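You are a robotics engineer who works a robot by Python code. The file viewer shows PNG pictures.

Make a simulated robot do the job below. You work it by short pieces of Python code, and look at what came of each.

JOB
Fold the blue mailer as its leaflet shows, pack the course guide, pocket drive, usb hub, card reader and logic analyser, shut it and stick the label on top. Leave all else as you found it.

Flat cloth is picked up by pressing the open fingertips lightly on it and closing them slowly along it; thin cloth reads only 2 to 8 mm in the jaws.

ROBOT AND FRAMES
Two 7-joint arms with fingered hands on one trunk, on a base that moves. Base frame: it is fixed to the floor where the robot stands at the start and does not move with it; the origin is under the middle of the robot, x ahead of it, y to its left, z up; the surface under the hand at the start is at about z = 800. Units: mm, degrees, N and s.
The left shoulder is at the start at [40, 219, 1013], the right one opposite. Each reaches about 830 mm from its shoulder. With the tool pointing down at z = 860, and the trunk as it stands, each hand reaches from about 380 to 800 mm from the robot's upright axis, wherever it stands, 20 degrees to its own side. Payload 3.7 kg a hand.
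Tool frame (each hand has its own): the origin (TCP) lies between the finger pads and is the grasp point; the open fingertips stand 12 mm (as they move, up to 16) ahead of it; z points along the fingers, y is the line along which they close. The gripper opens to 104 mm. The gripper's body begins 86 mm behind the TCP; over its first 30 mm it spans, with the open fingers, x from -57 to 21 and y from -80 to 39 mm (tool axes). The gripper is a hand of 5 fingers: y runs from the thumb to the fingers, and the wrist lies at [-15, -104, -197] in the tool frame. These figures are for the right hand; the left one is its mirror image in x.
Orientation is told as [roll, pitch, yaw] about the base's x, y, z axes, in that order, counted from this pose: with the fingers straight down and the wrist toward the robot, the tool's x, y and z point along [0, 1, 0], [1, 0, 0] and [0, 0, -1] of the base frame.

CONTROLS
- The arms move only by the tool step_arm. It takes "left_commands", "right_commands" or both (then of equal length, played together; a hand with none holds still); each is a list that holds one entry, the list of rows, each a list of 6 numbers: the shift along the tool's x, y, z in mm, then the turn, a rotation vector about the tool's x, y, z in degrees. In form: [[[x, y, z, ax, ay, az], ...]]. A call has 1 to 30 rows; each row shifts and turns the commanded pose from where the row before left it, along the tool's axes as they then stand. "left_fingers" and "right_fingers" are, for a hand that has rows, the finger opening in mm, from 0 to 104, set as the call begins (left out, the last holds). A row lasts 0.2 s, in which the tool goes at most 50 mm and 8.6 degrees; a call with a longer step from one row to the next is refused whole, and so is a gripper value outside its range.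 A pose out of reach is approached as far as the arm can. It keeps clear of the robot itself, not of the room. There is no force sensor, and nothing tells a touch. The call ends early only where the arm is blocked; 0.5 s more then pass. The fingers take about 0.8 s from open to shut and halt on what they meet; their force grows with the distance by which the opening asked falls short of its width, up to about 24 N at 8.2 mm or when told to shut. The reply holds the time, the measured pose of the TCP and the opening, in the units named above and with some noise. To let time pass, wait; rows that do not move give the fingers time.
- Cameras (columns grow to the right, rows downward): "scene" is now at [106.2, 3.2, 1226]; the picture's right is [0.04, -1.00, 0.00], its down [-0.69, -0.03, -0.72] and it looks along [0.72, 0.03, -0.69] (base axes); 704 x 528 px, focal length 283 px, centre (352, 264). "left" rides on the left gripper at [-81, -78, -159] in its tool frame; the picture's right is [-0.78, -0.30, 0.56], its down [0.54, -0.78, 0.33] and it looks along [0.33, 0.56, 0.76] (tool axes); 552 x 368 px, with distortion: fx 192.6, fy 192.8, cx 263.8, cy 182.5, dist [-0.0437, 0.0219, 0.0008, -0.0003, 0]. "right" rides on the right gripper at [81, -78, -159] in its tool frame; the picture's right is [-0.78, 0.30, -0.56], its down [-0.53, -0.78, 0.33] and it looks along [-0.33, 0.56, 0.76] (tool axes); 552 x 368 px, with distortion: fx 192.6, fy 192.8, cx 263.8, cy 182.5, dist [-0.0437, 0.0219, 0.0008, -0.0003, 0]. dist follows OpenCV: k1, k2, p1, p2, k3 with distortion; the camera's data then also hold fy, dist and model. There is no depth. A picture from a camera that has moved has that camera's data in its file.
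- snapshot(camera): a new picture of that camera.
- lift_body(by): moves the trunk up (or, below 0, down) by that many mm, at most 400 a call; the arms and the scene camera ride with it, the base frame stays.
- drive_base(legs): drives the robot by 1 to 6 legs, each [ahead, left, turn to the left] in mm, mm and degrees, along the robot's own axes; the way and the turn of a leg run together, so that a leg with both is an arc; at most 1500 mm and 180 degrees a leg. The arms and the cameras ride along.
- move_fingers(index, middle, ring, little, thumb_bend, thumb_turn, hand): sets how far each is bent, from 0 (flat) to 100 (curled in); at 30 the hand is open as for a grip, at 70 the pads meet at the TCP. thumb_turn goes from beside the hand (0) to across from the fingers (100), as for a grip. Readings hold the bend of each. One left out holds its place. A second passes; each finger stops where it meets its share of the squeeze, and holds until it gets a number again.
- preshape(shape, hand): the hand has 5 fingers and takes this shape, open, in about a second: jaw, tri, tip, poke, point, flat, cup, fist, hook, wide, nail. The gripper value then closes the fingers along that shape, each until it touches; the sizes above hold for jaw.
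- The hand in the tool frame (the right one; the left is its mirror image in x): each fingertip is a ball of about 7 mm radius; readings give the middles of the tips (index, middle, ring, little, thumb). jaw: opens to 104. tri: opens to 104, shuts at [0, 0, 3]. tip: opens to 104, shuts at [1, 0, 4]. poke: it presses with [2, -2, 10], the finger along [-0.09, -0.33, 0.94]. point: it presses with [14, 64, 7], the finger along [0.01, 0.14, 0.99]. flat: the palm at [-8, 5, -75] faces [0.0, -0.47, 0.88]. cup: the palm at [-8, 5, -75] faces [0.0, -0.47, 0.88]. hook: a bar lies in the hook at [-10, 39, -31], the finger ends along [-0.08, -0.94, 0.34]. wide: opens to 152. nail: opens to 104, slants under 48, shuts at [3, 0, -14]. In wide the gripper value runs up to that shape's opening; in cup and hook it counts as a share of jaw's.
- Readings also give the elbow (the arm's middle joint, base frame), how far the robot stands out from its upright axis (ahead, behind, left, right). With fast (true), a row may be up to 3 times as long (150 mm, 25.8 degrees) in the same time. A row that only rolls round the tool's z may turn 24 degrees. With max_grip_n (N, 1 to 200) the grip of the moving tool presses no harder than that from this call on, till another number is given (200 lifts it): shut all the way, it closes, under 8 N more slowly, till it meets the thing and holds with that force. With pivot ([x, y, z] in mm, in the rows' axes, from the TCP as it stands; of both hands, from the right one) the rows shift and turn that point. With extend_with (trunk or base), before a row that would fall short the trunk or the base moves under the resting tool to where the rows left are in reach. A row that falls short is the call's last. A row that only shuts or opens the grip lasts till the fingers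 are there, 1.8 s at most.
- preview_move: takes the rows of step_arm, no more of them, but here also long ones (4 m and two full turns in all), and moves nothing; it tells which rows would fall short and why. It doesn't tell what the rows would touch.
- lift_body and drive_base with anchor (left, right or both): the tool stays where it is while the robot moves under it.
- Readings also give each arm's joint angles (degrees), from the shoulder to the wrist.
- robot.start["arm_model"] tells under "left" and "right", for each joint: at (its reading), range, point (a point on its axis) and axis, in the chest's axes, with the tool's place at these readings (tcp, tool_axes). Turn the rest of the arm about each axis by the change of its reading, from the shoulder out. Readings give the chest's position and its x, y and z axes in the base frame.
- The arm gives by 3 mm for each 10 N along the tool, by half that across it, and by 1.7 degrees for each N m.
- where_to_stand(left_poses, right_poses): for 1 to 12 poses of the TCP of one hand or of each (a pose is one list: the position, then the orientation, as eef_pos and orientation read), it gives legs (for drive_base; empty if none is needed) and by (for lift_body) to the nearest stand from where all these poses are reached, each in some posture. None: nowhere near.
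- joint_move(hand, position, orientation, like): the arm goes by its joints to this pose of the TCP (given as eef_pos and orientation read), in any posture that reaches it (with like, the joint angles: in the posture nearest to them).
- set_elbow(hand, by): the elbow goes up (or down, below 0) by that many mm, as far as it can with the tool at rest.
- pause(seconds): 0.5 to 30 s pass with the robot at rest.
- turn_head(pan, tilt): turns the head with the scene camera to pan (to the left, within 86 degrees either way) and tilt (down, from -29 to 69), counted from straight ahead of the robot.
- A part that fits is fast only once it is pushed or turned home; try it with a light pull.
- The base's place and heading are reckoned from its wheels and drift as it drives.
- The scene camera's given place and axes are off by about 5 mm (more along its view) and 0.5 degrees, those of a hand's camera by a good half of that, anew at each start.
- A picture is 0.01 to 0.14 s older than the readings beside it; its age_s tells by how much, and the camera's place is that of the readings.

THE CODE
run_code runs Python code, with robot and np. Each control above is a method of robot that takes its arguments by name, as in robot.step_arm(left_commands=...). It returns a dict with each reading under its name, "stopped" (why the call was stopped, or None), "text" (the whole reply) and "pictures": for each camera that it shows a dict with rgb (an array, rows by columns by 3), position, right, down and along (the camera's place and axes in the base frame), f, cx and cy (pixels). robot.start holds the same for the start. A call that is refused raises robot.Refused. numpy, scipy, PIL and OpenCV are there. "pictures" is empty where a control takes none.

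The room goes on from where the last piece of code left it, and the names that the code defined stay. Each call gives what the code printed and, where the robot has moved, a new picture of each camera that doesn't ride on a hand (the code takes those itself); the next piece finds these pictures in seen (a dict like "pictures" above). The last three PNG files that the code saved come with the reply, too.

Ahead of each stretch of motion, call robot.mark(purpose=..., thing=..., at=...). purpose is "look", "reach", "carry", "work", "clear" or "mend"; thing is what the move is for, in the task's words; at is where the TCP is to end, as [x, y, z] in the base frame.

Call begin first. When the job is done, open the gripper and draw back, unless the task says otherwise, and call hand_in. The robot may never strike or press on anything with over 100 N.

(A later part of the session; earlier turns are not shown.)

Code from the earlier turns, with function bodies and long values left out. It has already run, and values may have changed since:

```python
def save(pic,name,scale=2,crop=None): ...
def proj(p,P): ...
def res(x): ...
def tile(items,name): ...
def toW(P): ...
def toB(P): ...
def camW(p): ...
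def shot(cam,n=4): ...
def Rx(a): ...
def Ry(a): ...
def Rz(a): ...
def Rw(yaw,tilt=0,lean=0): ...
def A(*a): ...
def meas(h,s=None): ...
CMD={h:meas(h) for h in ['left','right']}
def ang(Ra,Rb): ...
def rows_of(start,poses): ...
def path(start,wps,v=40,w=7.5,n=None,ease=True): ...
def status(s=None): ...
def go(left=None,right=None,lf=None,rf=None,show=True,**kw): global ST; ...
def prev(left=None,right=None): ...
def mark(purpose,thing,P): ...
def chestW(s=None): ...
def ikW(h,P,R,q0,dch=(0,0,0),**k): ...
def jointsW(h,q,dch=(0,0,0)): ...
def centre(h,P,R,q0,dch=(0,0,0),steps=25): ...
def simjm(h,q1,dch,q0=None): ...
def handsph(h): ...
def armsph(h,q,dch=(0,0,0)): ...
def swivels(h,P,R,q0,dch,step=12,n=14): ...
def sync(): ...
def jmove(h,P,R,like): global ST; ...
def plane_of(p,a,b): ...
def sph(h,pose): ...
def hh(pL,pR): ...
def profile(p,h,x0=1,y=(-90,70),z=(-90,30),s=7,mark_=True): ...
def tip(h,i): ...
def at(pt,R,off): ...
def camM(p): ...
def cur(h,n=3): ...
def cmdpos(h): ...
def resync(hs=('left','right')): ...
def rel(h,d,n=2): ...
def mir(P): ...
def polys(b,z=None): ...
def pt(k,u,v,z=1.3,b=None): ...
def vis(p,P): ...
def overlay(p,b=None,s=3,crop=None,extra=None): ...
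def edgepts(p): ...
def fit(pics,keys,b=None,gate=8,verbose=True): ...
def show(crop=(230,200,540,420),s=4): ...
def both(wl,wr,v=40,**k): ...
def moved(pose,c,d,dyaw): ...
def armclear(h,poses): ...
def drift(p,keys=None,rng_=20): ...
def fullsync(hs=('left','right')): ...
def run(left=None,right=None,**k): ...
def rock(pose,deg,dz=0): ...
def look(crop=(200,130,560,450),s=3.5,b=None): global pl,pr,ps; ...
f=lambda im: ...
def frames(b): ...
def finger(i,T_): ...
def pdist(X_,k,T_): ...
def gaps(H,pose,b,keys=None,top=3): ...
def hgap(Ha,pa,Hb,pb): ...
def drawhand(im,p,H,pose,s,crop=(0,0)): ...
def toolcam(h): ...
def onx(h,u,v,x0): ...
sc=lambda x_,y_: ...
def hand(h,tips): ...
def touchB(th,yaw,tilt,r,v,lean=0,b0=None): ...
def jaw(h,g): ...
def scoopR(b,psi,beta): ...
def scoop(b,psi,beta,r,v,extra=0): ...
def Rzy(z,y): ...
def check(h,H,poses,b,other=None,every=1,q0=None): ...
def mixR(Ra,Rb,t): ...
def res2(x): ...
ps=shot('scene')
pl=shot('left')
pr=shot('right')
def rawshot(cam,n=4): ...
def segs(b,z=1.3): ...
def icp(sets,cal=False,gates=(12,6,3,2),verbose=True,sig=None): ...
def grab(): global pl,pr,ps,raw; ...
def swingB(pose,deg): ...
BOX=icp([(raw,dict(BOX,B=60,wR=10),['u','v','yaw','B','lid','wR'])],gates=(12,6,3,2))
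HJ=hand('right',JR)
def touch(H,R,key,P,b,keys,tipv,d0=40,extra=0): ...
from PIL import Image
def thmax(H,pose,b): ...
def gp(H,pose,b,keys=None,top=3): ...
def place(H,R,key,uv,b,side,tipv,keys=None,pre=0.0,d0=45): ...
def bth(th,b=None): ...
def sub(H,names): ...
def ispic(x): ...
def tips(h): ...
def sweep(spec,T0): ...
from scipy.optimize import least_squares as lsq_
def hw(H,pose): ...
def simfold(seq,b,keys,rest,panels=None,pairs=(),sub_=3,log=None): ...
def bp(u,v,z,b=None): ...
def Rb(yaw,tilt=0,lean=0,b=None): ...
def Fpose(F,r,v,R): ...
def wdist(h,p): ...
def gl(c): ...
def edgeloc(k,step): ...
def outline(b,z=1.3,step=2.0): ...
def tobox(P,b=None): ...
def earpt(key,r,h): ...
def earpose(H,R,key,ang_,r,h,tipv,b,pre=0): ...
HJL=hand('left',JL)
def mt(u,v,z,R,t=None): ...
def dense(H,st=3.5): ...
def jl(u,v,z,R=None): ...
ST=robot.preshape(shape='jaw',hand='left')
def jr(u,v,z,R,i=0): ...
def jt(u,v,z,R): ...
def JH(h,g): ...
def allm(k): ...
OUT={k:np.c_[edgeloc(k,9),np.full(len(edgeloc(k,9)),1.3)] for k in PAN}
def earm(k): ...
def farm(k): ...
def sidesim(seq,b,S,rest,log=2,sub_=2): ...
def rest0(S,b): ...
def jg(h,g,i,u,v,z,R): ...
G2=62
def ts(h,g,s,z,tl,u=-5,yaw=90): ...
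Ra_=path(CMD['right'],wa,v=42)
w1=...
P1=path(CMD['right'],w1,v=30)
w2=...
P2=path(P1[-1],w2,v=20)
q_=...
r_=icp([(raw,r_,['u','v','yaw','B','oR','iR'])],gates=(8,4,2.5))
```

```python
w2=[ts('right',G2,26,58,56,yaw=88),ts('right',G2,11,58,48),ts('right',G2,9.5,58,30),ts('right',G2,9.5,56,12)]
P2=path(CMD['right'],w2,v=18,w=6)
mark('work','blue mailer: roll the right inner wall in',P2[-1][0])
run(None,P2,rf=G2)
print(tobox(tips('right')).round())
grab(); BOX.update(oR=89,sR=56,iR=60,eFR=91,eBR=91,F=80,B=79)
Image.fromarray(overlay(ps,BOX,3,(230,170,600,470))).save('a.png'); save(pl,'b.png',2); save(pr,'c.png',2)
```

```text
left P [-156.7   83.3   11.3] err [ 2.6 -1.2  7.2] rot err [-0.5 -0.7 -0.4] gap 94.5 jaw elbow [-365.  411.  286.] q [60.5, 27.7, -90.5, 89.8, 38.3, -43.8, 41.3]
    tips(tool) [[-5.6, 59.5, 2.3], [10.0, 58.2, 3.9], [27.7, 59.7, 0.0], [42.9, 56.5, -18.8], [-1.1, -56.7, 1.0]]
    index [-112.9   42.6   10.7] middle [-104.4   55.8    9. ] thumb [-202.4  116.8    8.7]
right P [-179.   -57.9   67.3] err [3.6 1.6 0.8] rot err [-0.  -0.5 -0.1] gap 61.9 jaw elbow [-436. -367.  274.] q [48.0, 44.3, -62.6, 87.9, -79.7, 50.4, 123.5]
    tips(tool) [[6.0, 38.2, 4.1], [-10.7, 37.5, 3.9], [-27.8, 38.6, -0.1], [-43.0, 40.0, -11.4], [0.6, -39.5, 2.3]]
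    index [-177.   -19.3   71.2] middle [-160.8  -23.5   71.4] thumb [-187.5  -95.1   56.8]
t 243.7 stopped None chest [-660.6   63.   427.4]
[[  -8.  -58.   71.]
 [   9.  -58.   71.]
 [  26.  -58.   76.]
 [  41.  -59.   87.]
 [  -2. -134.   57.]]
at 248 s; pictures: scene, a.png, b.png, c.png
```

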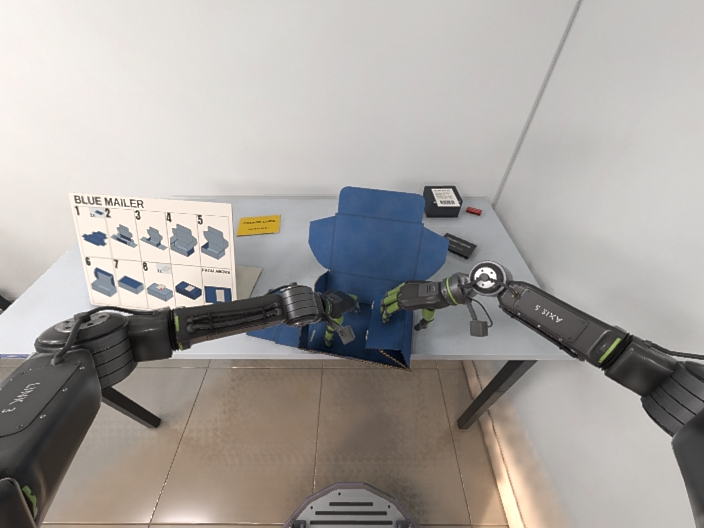

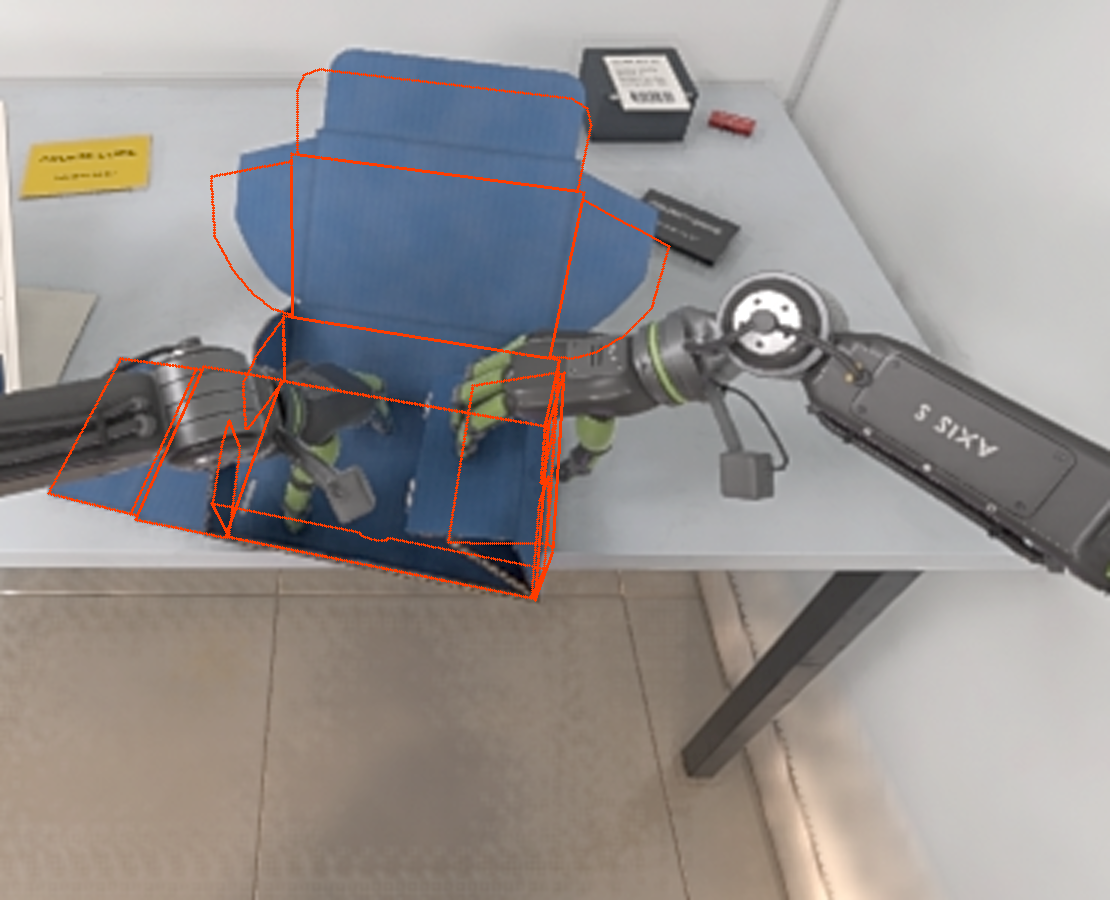

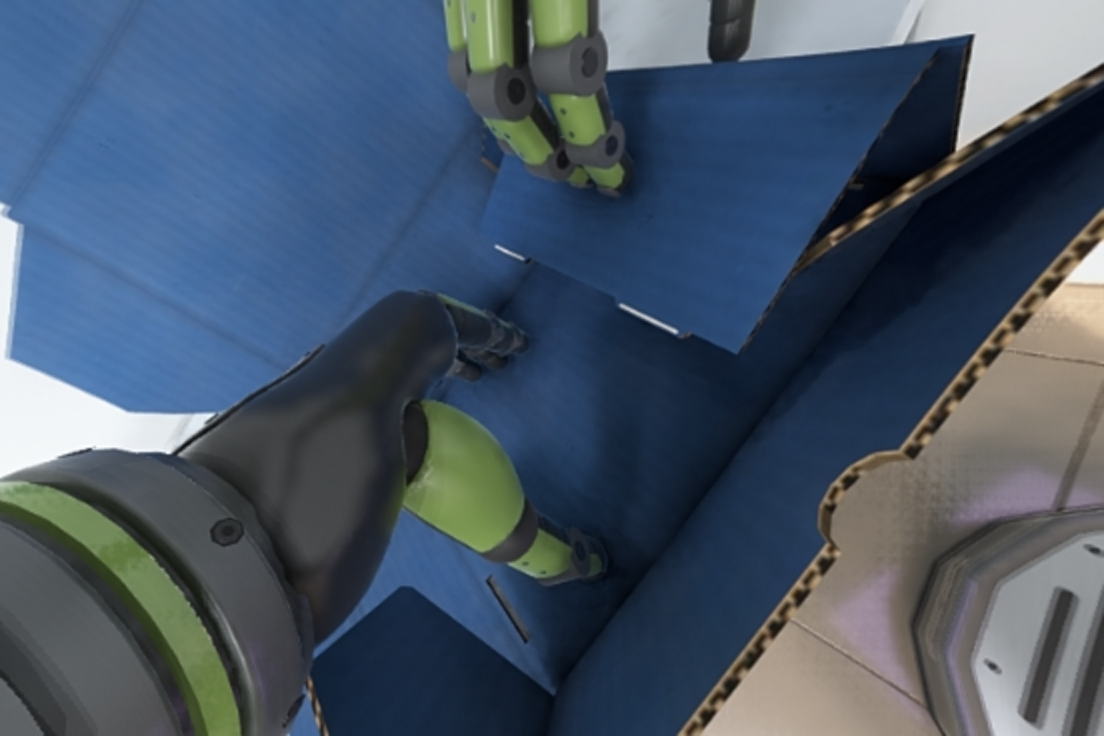

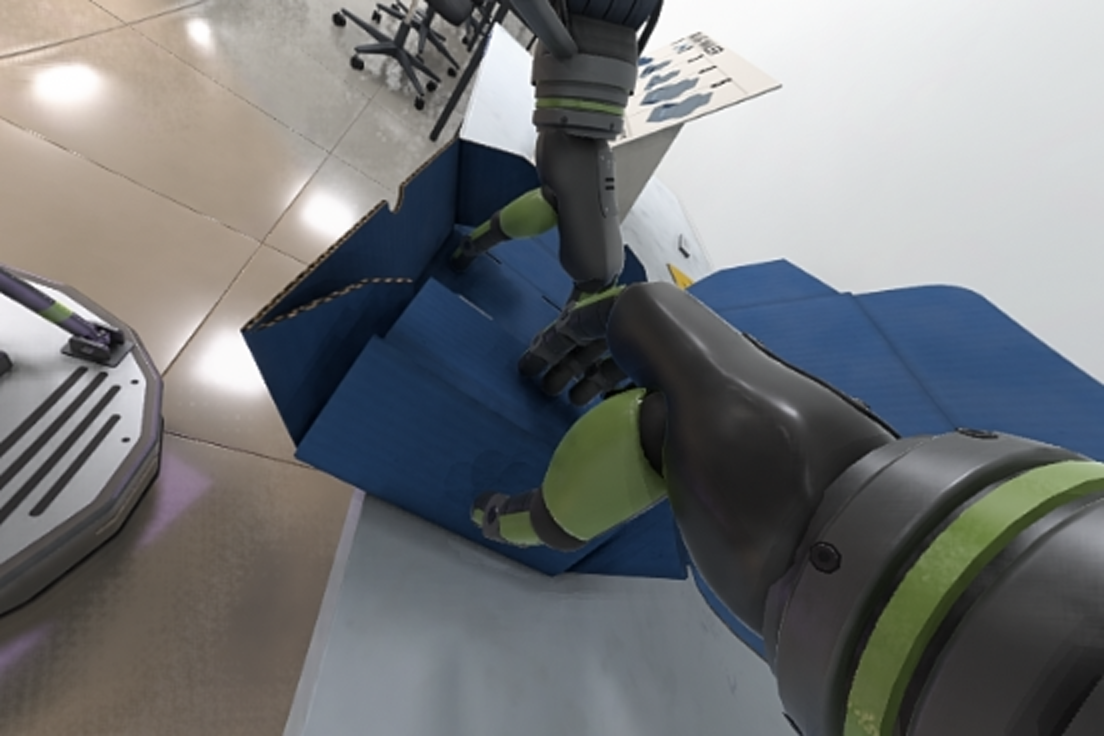

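```python
def fitpts(obs,keys,b):
    def r(x):
        bb=dict(b,**dict(zip(keys,x))); o=[]
        for p,k,uv,px in obs: o.append(np.ravel(proj(p,pt(k,uv[0],uv[1],1.3,bb)))-np.array(px))
        return np.r_[np.concatenate(o),(np.array(x)-[b[k] for k in keys])*0.01]
    s=lsq_(r,[b[k] for k in keys]); print({k:round(v,1) for k,v in zip(keys,s.x)},np.round(s.fun[:2*len(obs)],1))
    return dict(b,**dict(zip(keys,map(float,s.x))))
h2=lambda x,y:(x/2-0.25,y/2-0.25)
obs=[(pl,'iR',(-75.5,-285.5),h2(738,352)),(pl,'iR',(75.5,-285.5),h2(482,226)),(pl,'oR',(-83,-203.5),h2(972,36)),(pl,'iR',(-79,-209.5),h2(938,50)),
     (pr,'oR',(-83,-203.5),h2(372,336)),(pr,'oR',(-83,-125.5),h2(296,456)),(pr,'iR',(-75.5,-285.5),h2(432,278)),(pr,'F',(-159,-122.5),h2(243,330)),(pr,'F',(-159,122.5),h2(461,139)),
     (pr,'eFR',(-153,-174),h2(362,281)),(pr,'eFR',(-141,-199),h2(412,281)),(pr,'oR',(83,-125.5),h2(553,574))]
b_=fitpts(obs,['u','v','yaw','oR','sR','iR','F','eFR'],dict(BOX,oR=108,sR=45,iR=45,F=62,eFR=135))
b_=icp([(raw,dict(b_,B=60),['B','lid'])],gates=(10,5,2.5)); b_['eBR']=120
Image.fromarray(overlay(ps,b_,4,(280,230,480,400))).save('a.png'); Image.fromarray(overlay(pl,b_,2)).save('b.png'); Image.fromarray(overlay(pr,b_,2)).save('c.png')
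```

```text
{'u': np.float64(-157.8), 'v': np.float64(34.9), 'yaw': np.float64(-12.2), 'oR': np.float64(108.5), 'sR': np.float64(42.6), 'iR': np.float64(47.4), 'F': np.float64(61.5), 'eFR': np.float64(157.5)} [ 1.  -3.1 -0.9  1.   1.3  1.3 -1.6  0.4 -0.3  0.4 -1.  -2.2 -0.1  0.5 -0.1 -0.9 -0.7 -0.7  1.7  0.5 -1.7  0.4  0.2  0.9]
B 64.2(0.4) lid -9.7(0.6)
  n,px [(390, 0.74), (329, 1.15), (605, 0.67)]
at 248 s; pictures: a.png, b.png, c.png
```

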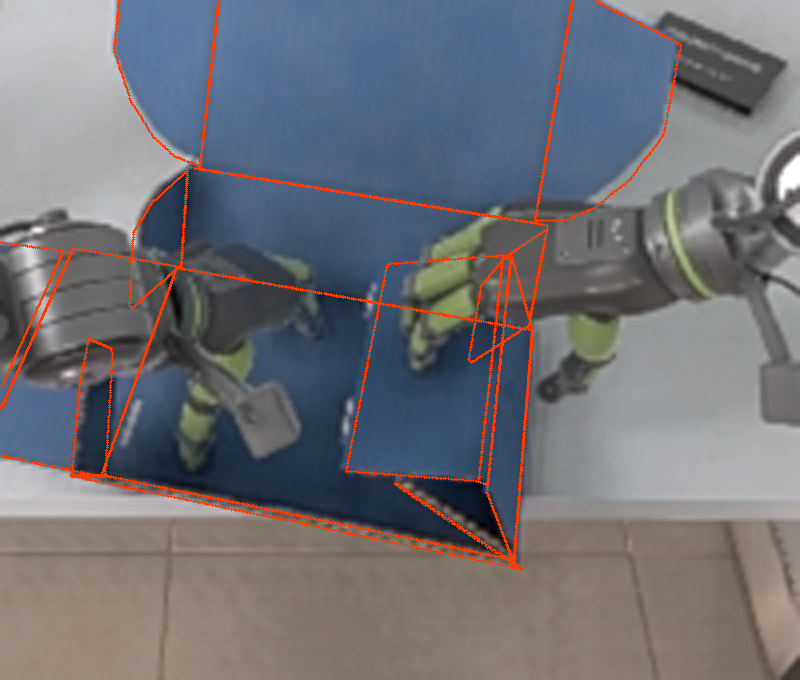

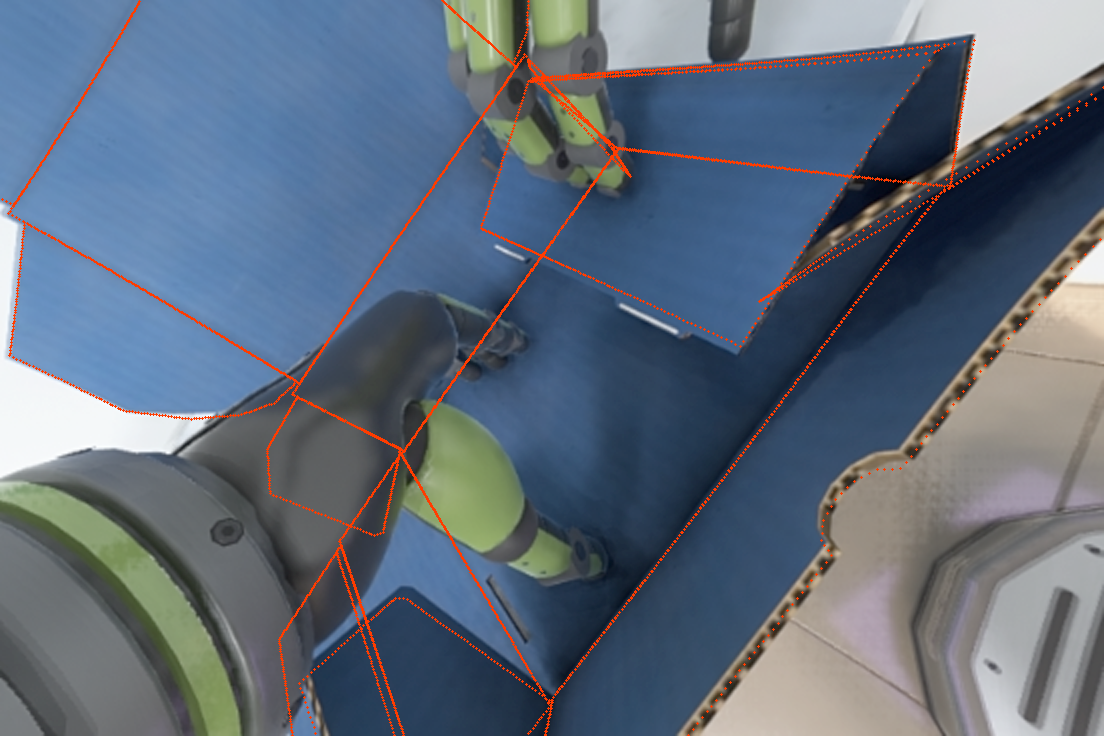

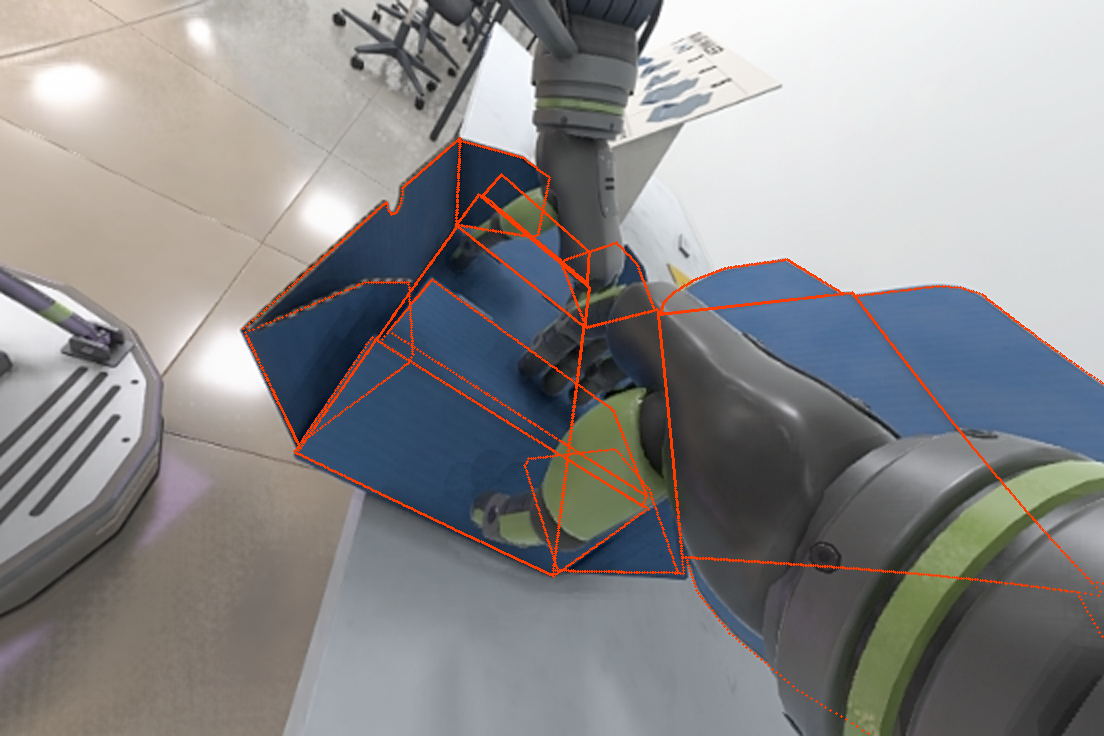

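```python
BOX.update(b_); BOX.update(eBR=150,B=60,lid=-5)
def fm(h,g,s,z,tl,u=6,yaw=90):
    sg=-1 if h=='right' else 1
    return jg(h,g,1,u,sg*(125.5+s),z,Rb(-sg*yaw,tl))
wr=[fm('right',G2,-52,98,28),fm('right',G2,-20,116,44),fm('right',G2,25,120,54),fm('right',G2,62,116,56)]
R_=path(CMD['right'],wr,v=22,w=7)
print([tobox(p_[0]+p_[1]@jaw('right',G2)[4]).round().tolist() for p_ in R_])
mark('mend','blue mailer: let the right side flap open again',R_[-1][0])
run(None,R_)
grab()
save(ps,'a.png',4,(270,220,500,400)); save(pl,'b.png',2); save(pr,'c.png',2)
```

```text
[[-4.0, -135.0, 58.0], [-5.0, -137.0, 62.0], [-5.0, -141.0, 64.0], [-5.0, -147.0, 65.0], [-5.0, -155.0, 65.0], [-5.0, -166.0, 64.0], [-5.0, -184.0, 61.0], [-5.0, -203.0, 59.0], [-5.0, -222.0, 56.0], [-5.0, -231.0, 54.0]]
left P [-156.6   82.7   11.2] err [ 2.7 -1.8  7.1] rot err [-0.5 -0.6 -0.5] gap 94.4 jaw elbow [-365.  411.  286.] q [60.5, 27.7, -90.6, 89.7, 38.3, -43.8, 41.2]
    tips(tool) [[-5.6, 59.5, 2.3], [10.0, 58.2, 3.9], [27.7, 59.7, 0.0], [42.9, 56.5, -18.8], [-1.0, -58.0, 0.9]]
    index [-112.8   42.    10.5] middle [-104.3   55.1    8.8] thumb [-203.2  117.3    8.8]
right P [-208.  -170.3   86. ] err [-0.3  0.8 -1.2] rot err [-0.2 -0.3  0. ] gap 61.6 jaw elbow [-511. -370.  218.] q [23.2, 44.0, -31.9, 60.3, -30.9, 80.4, 69.6]
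    tips(tool) [[6.0, 38.2, 4.1], [-10.7, 37.5, 3.9], [-27.8, 38.6, -0.1], [-43.0, 40.0, -11.4], [0.6, -39.5, 2.3]]
    index [-208.8 -144.8  115.3] middle [-192.6 -148.9  114.9] thumb [-212.7 -190.    52. ]
t 251.3 stopped None chest [-660.7   61.9  428.1]
at 256 s; pictures: scene, a.png, b.png, c.png
```

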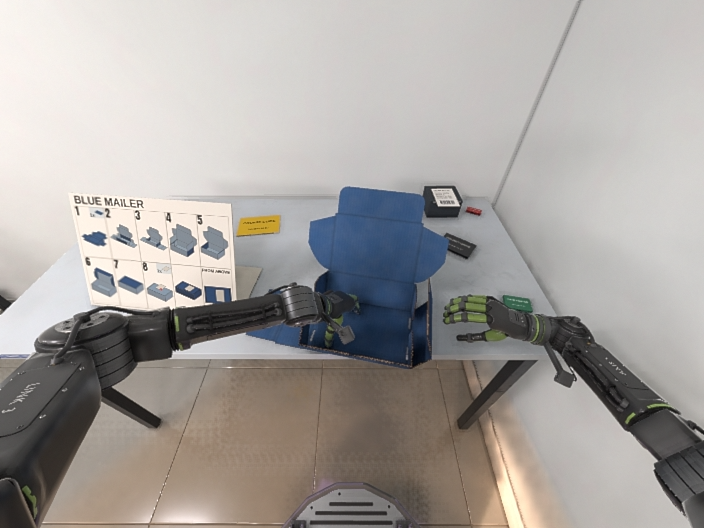

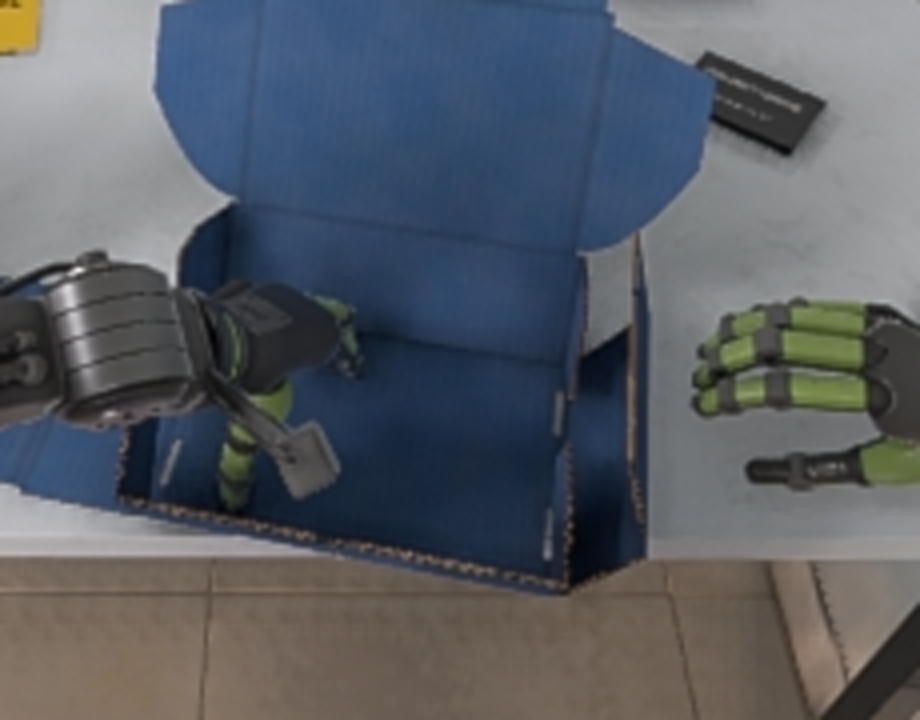

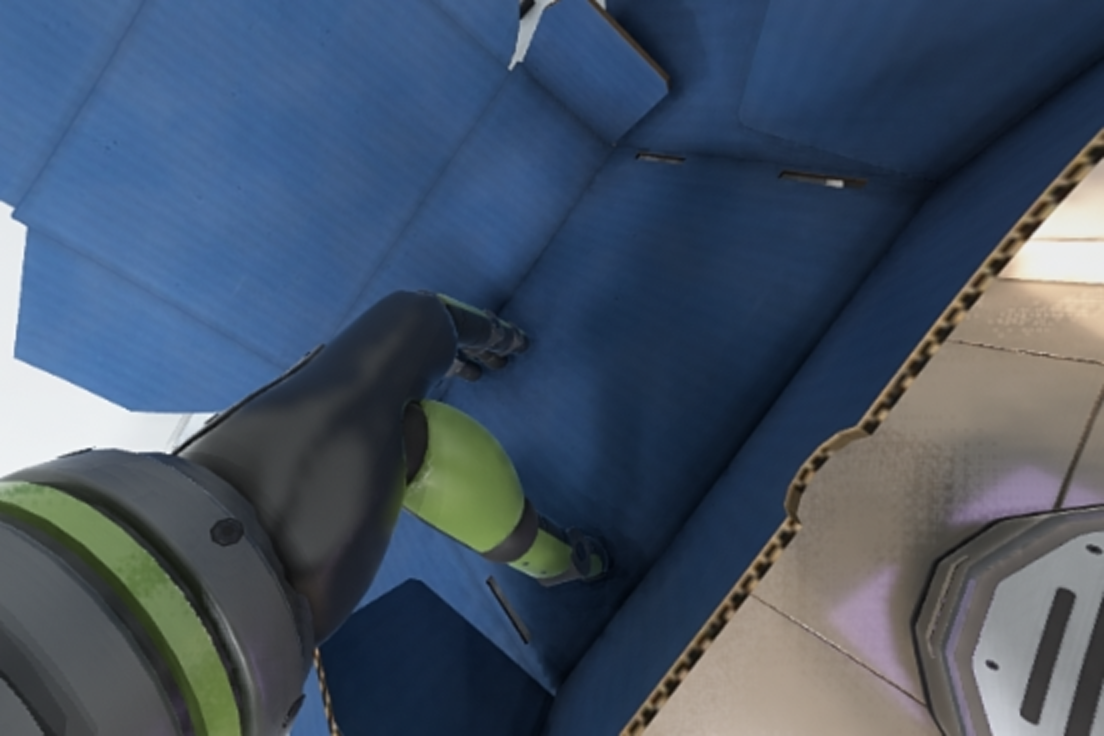

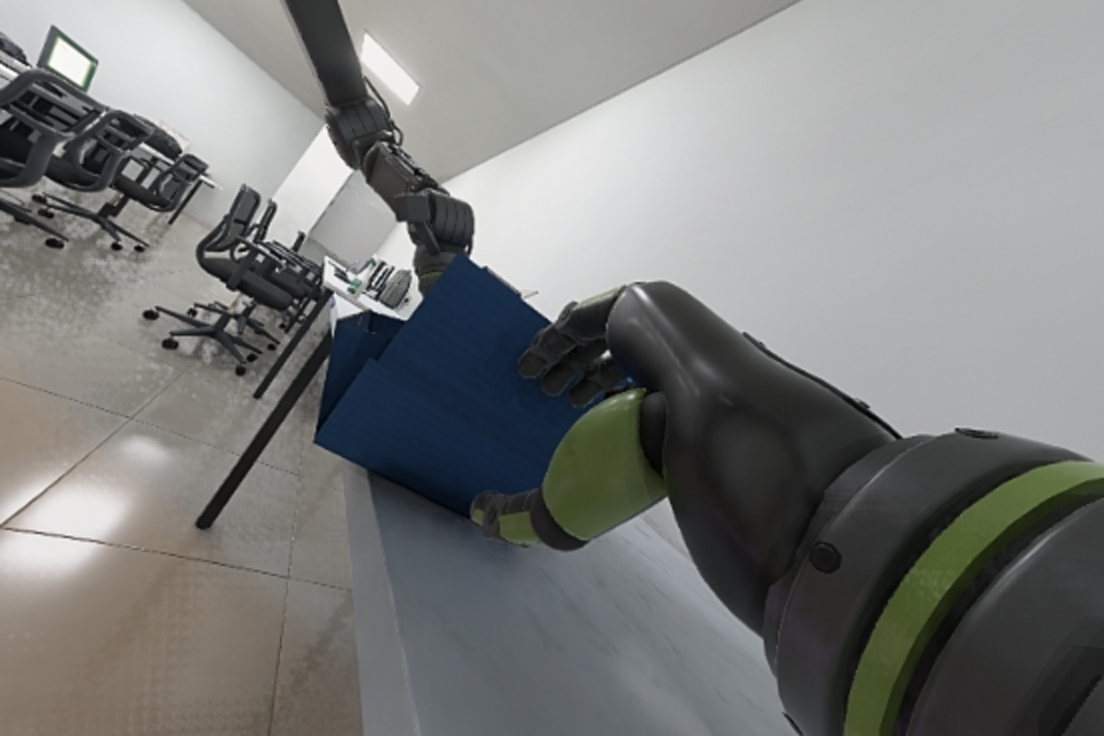

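```python
obs=[(pr,'oR',(-83,-203.5),h2(371,358)),(pr,'oR',(-83,-125.5),h2(313,442)),(pr,'iR',(-75.5,-285.5),h2(459,253)),(pr,'F',(-159,-122.5),h2(337,320)),
     (pl,'F',(-159,-10.5),h2(868,432)),(pl,'F',(-159,10.5),h2(797,522)),(pl,'eBR',(87,-198),h2(668,86)),(pl,'eFR',(-87,-198),h2(742,118)),(pl,'eFL',(-87,198),h2(412,579)),(pl,'B',(160,-122.5),h2(524,62)),(pl,'base',(82,-124),h2(615,146)),(pl,'base',(-82,124),h2(554,692))]
b_=fitpts(obs,['u','v','yaw','oR','sR','F','eFR','eBR','eFL','B'],dict(BOX,oR=62,sR=21,iR=21,F=67,eFR=88,eBR=88,B=58))
b_=icp([(raw,b_,['lid','eBL'])],gates=(8,5,2.5)); BOX.update(b_)
Image.fromarray(overlay(ps,BOX,4,(240,170,500,400))).save('a.png'); Image.fromarray(overlay(pl,BOX,2)).save('b.png')
print(np.array(ST['left_joint angles']))
```

```text
{'u': np.float64(-157.3), 'v': np.float64(33.0), 'yaw': np.float64(-12.2), 'oR': np.float64(65.7), 'sR': np.float64(19.4), 'F': np.float64(66.9), 'eFR': np.float64(94.5), 'eBR': np.float64(91.5), 'eFL': np.float64(81.6), 'B': np.float64(55.4)} [ 0.3  0.2 -0.5  1.5  0.4  0.3 -1.6  2.3 -1.6  1.8  1.2 -1.3  0.1  0.   1.1  0.7  0.8  0.4 -1.2 -0.1  1.5  0.2  0.5 -0.5]
lid 3.8(0.1) eBL 79.1(1.2)
  n,px [(461, 0.66), (155, 1.05), (150, 1.08)]
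[ 60.5  27.7 -90.6  89.7  38.3 -43.8  41.2]
at 256 s; pictures: a.png, b.png
```

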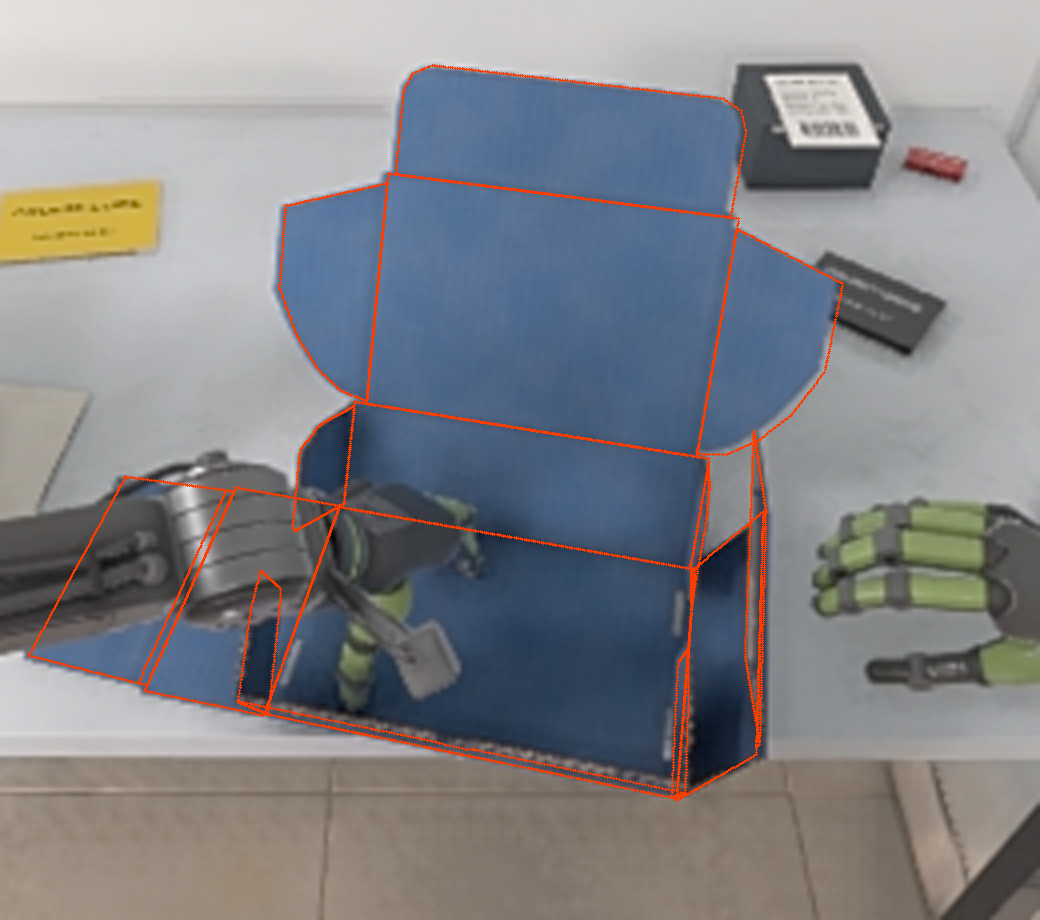

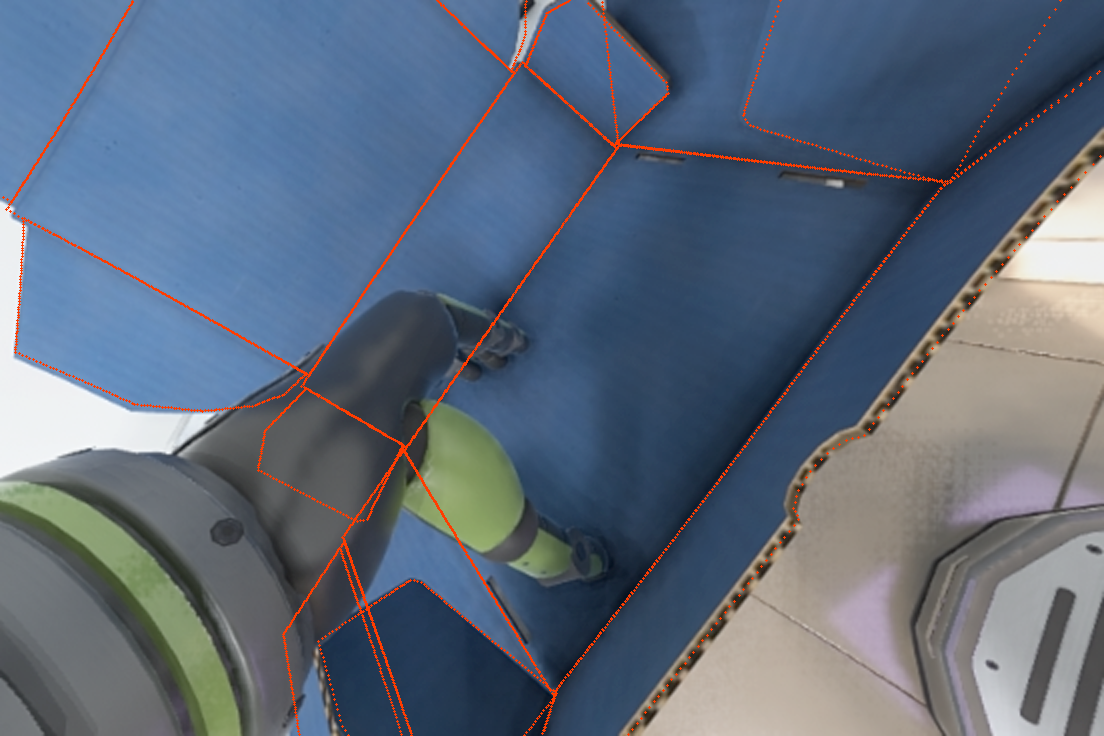

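```python
BOX.update(B=57,lid=2)
J2=jaw('right',G2); H2s=hand('right',J2)
def jm(u,v,z,R,i=1): return at(bp(u,v,z),R,J2[i])
RF=Rb(35,42)
for u_ in np.arange(-130,-80,0.5):
    pF=jm(u_,-85,52,RF)
    if gp(H2s,pF,dict(BOX,F=87),['F','eFR','oR'],1)[0][0]<=0: break
print(u_,gaps(H2s,pF,dict(BOX,F=87),top=4))
RWg=Rb(62,42)
for u_ in np.arange(230,60,-1):
    pW0=jm(u_,-158,140,RWg,0)
    if gp(H2s,pW0,BOX,['lid','wR','tuck'],1)[0][0]<=6: break
print(u_,gaps(H2s,pW0,BOX,top=3),wdist('right',pW0))
bU=dict(BOX,B=83,lid=2,wR=14,F=83)
for u_ in np.arange(200,60,-1):
    pW1=jm(u_,-158,165,RWg,0)
    if gp(H2s,pW1,bU,['lid','wR','tuck'],1)[0][0]<=0: break
print(u_,gaps(H2s,pW1,bU,top=3))
Xw=outline(bU,1.3,3); T_=frames(bU); Xw=OUT['wR']@T_['wR'][0].T+T_['wR'][1]; print([round(float(pdist(Xw,k,T_)[0].min()),1) for k in ('oR','sR','iR')])
```

```text
-104.5 [(-0.4, 'F', 'little3', (-150, -116, -7)), (2.0, 'eFR', 'little3', (-150, -115, 9)), (29.4, 'oR', 'little3', (-94, -183, 38)), (30.0, 'iR', 'little2', (-107, -229, 29))]
214 [(5.2, 'wR', 'index1', (300, -187, -10)), (44.7, 'lid', 'index2', (284, -161, -27)), (57.6, 'tuck', 'index2', (289, -166, -20))] 590
111 [(-0.1, 'wR', 'index1', (292, -187, -8)), (35.6, 'iR', 'index3', (111, -295, -23)), (37.0, 'lid', 'index3', (250, -158, -10))]
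[24.2, 20.5, 5.8]
at 256 s; pictures: none, as the robot has not moved
```

```python
for yaw_,tl,v_,z_ in [(62,50,-155,95),(70,50,-155,95),(55,50,-152,95),(55,35,-150,85),(62,35,-150,85)]:
    R__=Rb(yaw_,tl)
    for u_ in np.arange(230,60,-1):
        p_=jm(u_,v_,z_,R__,0)
        if gp(H2s,p_,BOX,['lid','wR','tuck','B'],1)[0][0]<=5: break
    for u2 in np.arange(200,60,-1):
        p2_=jm(u2,v_,z_+22,R__,0)
        if gp(H2s,p2_,bU,['lid','wR','tuck','B'],1)[0][0]<=0: break
    print(yaw_,tl,u_,gaps(H2s,p_,BOX,top=2),wdist('right',p_),'|',u2,gaps(H2s,p2_,bU,top=2))
```

```text
62 50 190 [(4.7, 'wR', 'index1', (243, -188, -14)), (31.5, 'table', 'thumb3')] 603 | 107 [(-0.8, 'wR', 'index1', (237, -183, -9)), (22.4, 'iR', 'index3', (107, -249, -7))]
70 50 183 [(4.4, 'wR', 'index1', (242, -184, -14)), (31.5, 'table', 'thumb3')] 627 | 103 [(-0.1, 'wR', 'index1', (237, -185, -9)), (18.6, 'iR', 'index3', (103, -249, -7))]
55 50 199 [(4.8, 'wR', 'index1', (244, -188, -14)), (31.5, 'table', 'thumb3')] 586 | 115 [(-0.5, 'wR', 'index1', (239, -190, -7)), (27.9, 'iR', 'index2', (108, -269, -20))]
55 35 209 [(5.0, 'wR', 'palm', (253, -199, -11)), (36.4, 'table', 'thumb3')] 574 | 118 [(-0.6, 'wR', 'index1', (246, -189, -8)), (29.5, 'iR', 'index2', (112, -271, -17))]
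62 35 198 [(5.0, 'wR', 'index1', (251, -191, -13)), (36.4, 'table', 'thumb3')] 588 | 112 [(-0.2, 'wR', 'index1', (243, -186, -10)), (24.8, 'iR', 'index2', (109, -264, -11))]
at 256 s; pictures: none, as the robot has not moved
```

```python
RF=Rb(28,40); RWg=Rb(55,35)
for u_ in np.arange(-130,-80,0.5):
    pF=jm(u_,-70,54,RF)
    if gp(H2s,pF,dict(BOX,F=87),['F','eFR','oR'],1)[0][0]<=0: break
print(u_,gaps(H2s,pF,dict(BOX,F=87),top=3)); uF=u_
wA=[jm(-75,-196,98,Rb(66,50)),jm(-138,-135,66,Rb(38,42)),jm(-136,-76,52,RF),jm(uF,-70,54,RF)+(12,)]
RA=path(CMD['right'],wA,v=42,w=8.2)
wB=[jm(-136,-100,58,Rb(30,40)),jm(-110,-185,85,Rb(38,38)),jm(30,-205,100,Rb(48,36)),jm(195,-205,90,RWg,0),jm(216,-160,85,RWg,0),jm(170,-150,98,RWg,0)+(25,),jm(119,-150,107,RWg,0)+(20,)]
RB=path(RA[-1],wB,v=45,w=8.2)
q_=np.array(ST['right_joint angles'])
for i_,p_ in enumerate(RA+RB):
    q_,e_=ikW('right',*p_,q_); print(i_,tobox(p_[0]+p_[1]@J2[1]).round(),[g[:3] for g in gaps(H2s,p_,BOX if i_<len(RA) else dict(BOX,F=82),top=2)],q_.round(),wdist('right',p_))
print(armclear('right',RA+RB)[0],min(hgap(H2s,p_,HJL,meas('left')) for p_ in RA+RB))
```

```text
-101.5 [(-0.2, 'F', 'ring2', (-159, -85, -8)), (13.9, 'eFR', 'little3', (-152, -116, 23)), (41.9, 'iR', 'little1', (-115, -242, 38))]
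0 [  -9. -189.  114.] [(30.6, 'iR', 'index3'), (39.8, 'sR', 'index3')] [ 16.  47. -29.  69. -29.  73.  69.] 525
1 [ -36. -194.  109.] [(31.5, 'iR', 'index3'), (37.5, 'sR', 'index3')] [  2.  53. -24.  83. -25.  60.  66.] 481
2 [ -60. -196.  103.] [(29.8, 'iR', 'index3'), (33.5, 'sR', 'index3')] [-11.  55. -17.  95. -21.  48.  61.] 442
3 [ -79. -196.   96.] [(29.4, 'iR', 'index3'), (30.9, 'sR', 'index3')] [-23.  54. -12. 104. -19.  37.  56.] 408
4 [ -99. -188.   89.] [(29.0, 'iR', 'middle3'), (29.1, 'sR', 'middle3')] [-32.  50.  -8. 112. -19.  27.  52.] 375
5 [-118. -172.   80.] [(29.1, 'oR', 'ring3'), (29.8, 'iR', 'ring3')] [-37.  43.  -8. 118. -21.  16.  47.] 346
6 [-133. -150.   71.] [(26.2, 'F', 'middle3'), (26.8, 'eFR', 'middle3')] [-40.  33. -11. 123. -25.   6.  42.] 326
7 [-139. -122.   63.] [(15.0, 'F', 'ring3'), (15.4, 'eFR', 'ring3')] [-40.  22. -15. 124. -30.  -2.  37.] 319
8 [-139.  -80.   53.] [(9.5, 'F', 'little3'), (13.1, 'eFR', 'little3')] [-39.   9. -19. 122. -36.  -6.  31.] 331
9 [-130.  -75.   52.] [(2.1, 'F', 'little3'), (10.9, 'eFR', 'little3')] [-37.   6. -20. 121. -37.  -8.  30.] 335
10 [-119.  -73.   52.] [(-7.6, 'F', 'little3'), (9.6, 'eFR', 'little3')] [-35.   7. -20. 120. -36. -10.  31.] 338
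11 [-108.  -71.   53.] [(-7.3, 'F', 'middle3'), (9.4, 'eFR', 'little2')] [-33.   7. -21. 120. -35. -11.  31.] 341
12 [-102.  -70.   54.] [(-8.5, 'F', 'index2'), (8.9, 'eFR', 'little2')] [-31.   8. -21. 119. -35. -12.  31.] 342
13 [-123.  -83.   55.] [(14.3, 'F', 'ring2'), (15.7, 'eFR', 'little3')] [-36.   9. -20. 122. -35.  -9.  32.] 331
14 [-134. -110.   60.] [(25.0, 'F', 'ring2'), (25.7, 'eFR', 'ring2')] [-39.  16. -17. 125. -32.  -8.  34.] 316
15 [-123. -149.   73.] [(24.1, 'oR', 'ring3'), (27.3, 'iR', 'ring3')] [-39.  29. -13. 128. -25.  -8.  39.] 303
16 [-111. -183.   84.] [(31.9, 'oR', 'middle3'), (32.9, 'iR', 'middle3')] [-41.  40.  -7. 129. -19.  -5.  44.] 300
17 [ -89. -198.   91.] [(27.7, 'iR', 'index3'), (28.2, 'sR', 'index3')] [-38.  48.  -6. 127. -15.  -3.  47.] 309
18 [ -48. -202.   96.] [(27.2, 'iR', 'index3'), (28.7, 'sR', 'index3')] [-28.  56. -11. 121. -10.  -2.  51.] 333
19 [   0. -204.   99.] [(29.8, 'iR', 'index3'), (32.1, 'sR', 'index3')] [-10.  63. -24. 113.  -5.   1.  55.] 368
20 [  43. -206.  100.] [(33.1, 'iR', 'index3'), (35.1, 'sR', 'index3')] [  8.  66. -39. 104.  -3.   6.  59.] 405
21 [  85. -212.   99.] [(38.2, 'iR', 'index3'), (39.3, 'sR', 'index3')] [ 25.  65. -54.  94.  -4.  12.  64.] 444
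22 [ 129. -217.   96.] [(31.3, 'wR', 'middle2'), (47.7, 'table', 'thumb3')] [ 38.  61. -64.  82.  -7.  20.  69.] 487
23 [ 170. -219.   93.] [(22.6, 'wR', 'index2'), (45.0, 'table', 'thumb3')] [ 46.  55. -69.  68. -10.  28.  73.] 527
24 [ 204. -217.   90.] [(31.6, 'wR', 'index1'), (42.0, 'table', 'thumb3')] [ 52.  48. -72.  53. -13.  36.  75.] 562
25 [ 228. -185.   86.] [(25.7, 'wR', 'index1'), (37.6, 'table', 'thumb3')] [ 55.  40. -73.  44. -14.  38.  75.] 580
26 [ 224. -164.   86.] [(8.3, 'wR', 'palm'), (38.2, 'table', 'thumb3')] [ 55.  40. -73.  48. -14.  34.  76.] 574
27 [ 199. -161.   94.] [(-9.4, 'wR', 'index1'), (35.7, 'lid', 'index2')] [ 53.  46. -74.  60. -14.  28.  77.] 548
28 [ 177. -160.   99.] [(-10.2, 'wR', 'middle1'), (26.9, 'lid', 'index2')] [ 51.  50. -73.  69. -14.  23.  77.] 526
29 [ 158. -159.  103.] [(-9.5, 'wR', 'ring1'), (26.2, 'lid', 'index3')] [ 50.  53. -73.  75. -13.  20.  77.] 508
30 [ 141. -159.  106.] [(-8.9, 'wR', 'ring2'), (31.4, 'lid', 'index3')] [ 48.  56. -72.  80. -13.  17.  76.] 492
31 [ 133. -160.  106.] [(-5.9, 'wR', 'ring3'), (30.4, 'iR', 'index2')] [ 47.  57. -72.  82. -13.  16.  76.] 485
[ 90.  74.  65.  67.  80. 108. 149. 205. 280. 296. 292. 287. 284. 276. 237. 170. 119.  87.  59.  42.  36.  40.  51.  71.  97. 122. 131. 106.  90.
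  79.  70.  65.] (74, 'index1', 'cam')
at 256 s; pictures: none, as the robot has not moved
```

```python
mark('mend','blue mailer: push the front wall upright again',RA[-1][0])
run(None,RA)
print(ST['stands out'])
mark('mend','blue mailer: pull the back wall upright again',RB[-1][0])
run(None,RB)
print(ST['stands out'])
grab(); b_=dict(BOX,F=81,B=82,lid=2,wR=16)
b_=fit([ps,pl,pr],['u','v','yaw','B'],b_,gate=10); b_=icp([(raw,b_,['u','v','yaw','B','lid','wR','oR','sR'])],gates=(8,4,2.5)); BOX.update(b_)
Image.fromarray(overlay(ps,BOX,4,(240,170,500,400))).save('a.png'); Image.fromarray(overlay(pl,BOX,2)).save('b.png'); Image.fromarray(overlay(pr,BOX,2)).save('c.png')
```

```text
left P [-157.2   83.9   12.1] err [ 2.2 -0.6  8. ] rot err [-0.5 -0.5 -0.4] gap 94.4 jaw elbow [-367.  411.  285.] q [60.6, 27.6, -90.6, 89.5, 38.8, -43.9, 41.0]
    tips(tool) [[-5.6, 59.5, 2.3], [10.8, 60.0, 3.6], [27.7, 59.7, 0.0], [42.9, 56.5, -18.8], [-1.9, -56.6, 0.5]]
    index [-113.3   43.3   11.3] middle [-102.9   56.     9.9] thumb [-203.2  116.8   10.2]
right P [-303.   -11.3   32.2] err [ 1.6  0.3 -0.8] rot err [-0.2 -0.6  0.1] gap 61.4 jaw elbow [-768. -196.  148.] q [-31.0, 8.5, -21.2, 119.0, -37.9, -11.7, 34.7]
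    tips(tool) [[6.0, 38.2, 4.1], [-10.7, 37.5, 3.9], [-27.8, 38.6, -0.1], [-42.5, 41.0, -12.0], [0.6, -39.5, 2.3]]
    index [-274.1    3.3   53.9] middle [-270.2  -13.    53.6] thumb [-330.5  -18.7    4.8]
t 260.5 stopped None chest [-661.7   62.4  427.2]
[585.0, 294.0, 412.0, 321.0]
left P [-156.5   81.2   11.9] err [ 2.9 -3.3  7.8] rot err [-0.7 -0.9 -0.4] gap 95.0 jaw elbow [-369.  412.  288.] q [60.4, 27.8, -90.4, 90.0, 37.9, -43.8, 41.6]
    tips(tool) [[-5.6, 59.5, 2.3], [11.5, 58.7, 4.3], [27.7, 59.7, 0.0], [42.9, 56.5, -18.8], [-0.4, -57.8, 1.8]]
    index [-112.6   40.6   11.5] middle [-102.8   54.6    9.4] thumb [-202.5  116.     8.3]
right P [ -94.3 -167.6   88. ] err [-1.3 -1.4 -0.3] rot err [-0.1 -0.4  0.3] gap 61.9 jaw elbow [-487. -411.  295.] q [43.1, 56.5, -66.4, 82.8, -20.3, 17.2, 81.4]
    tips(tool) [[6.0, 38.2, 4.1], [-10.7, 37.5, 3.9], [-27.8, 38.6, -0.1], [-42.4, 41.2, -12.3], [0.6, -39.5, 2.3]]
    index [ -74.  -140.2  106.6] middle [ -63.1 -152.8  106.5] thumb [-117.2 -188.4   63.3]
t 265.8 stopped None chest [-660.    61.2  427.6]
[627.0, 293.0, 412.0, 545.0]
{'u': -157.9, 'v': 30.5, 'yaw': -11.0, 'B': 84.9} n [527, 590, 515] median px [0.99, 0.77, 1.32]
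u -158.1(0.1) v 31.6(0.3) yaw -11.4(0.0) B 87.4(0.6) lid -1.8(0.9) wR 11.8(0.4) oR 65.5(0.2) sR 15.6(1.2)
  n,px [(527, 0.81), (573, 0.26), (466, 0.28)]
at 271 s; pictures: scene, a.png, b.png, c.png
```

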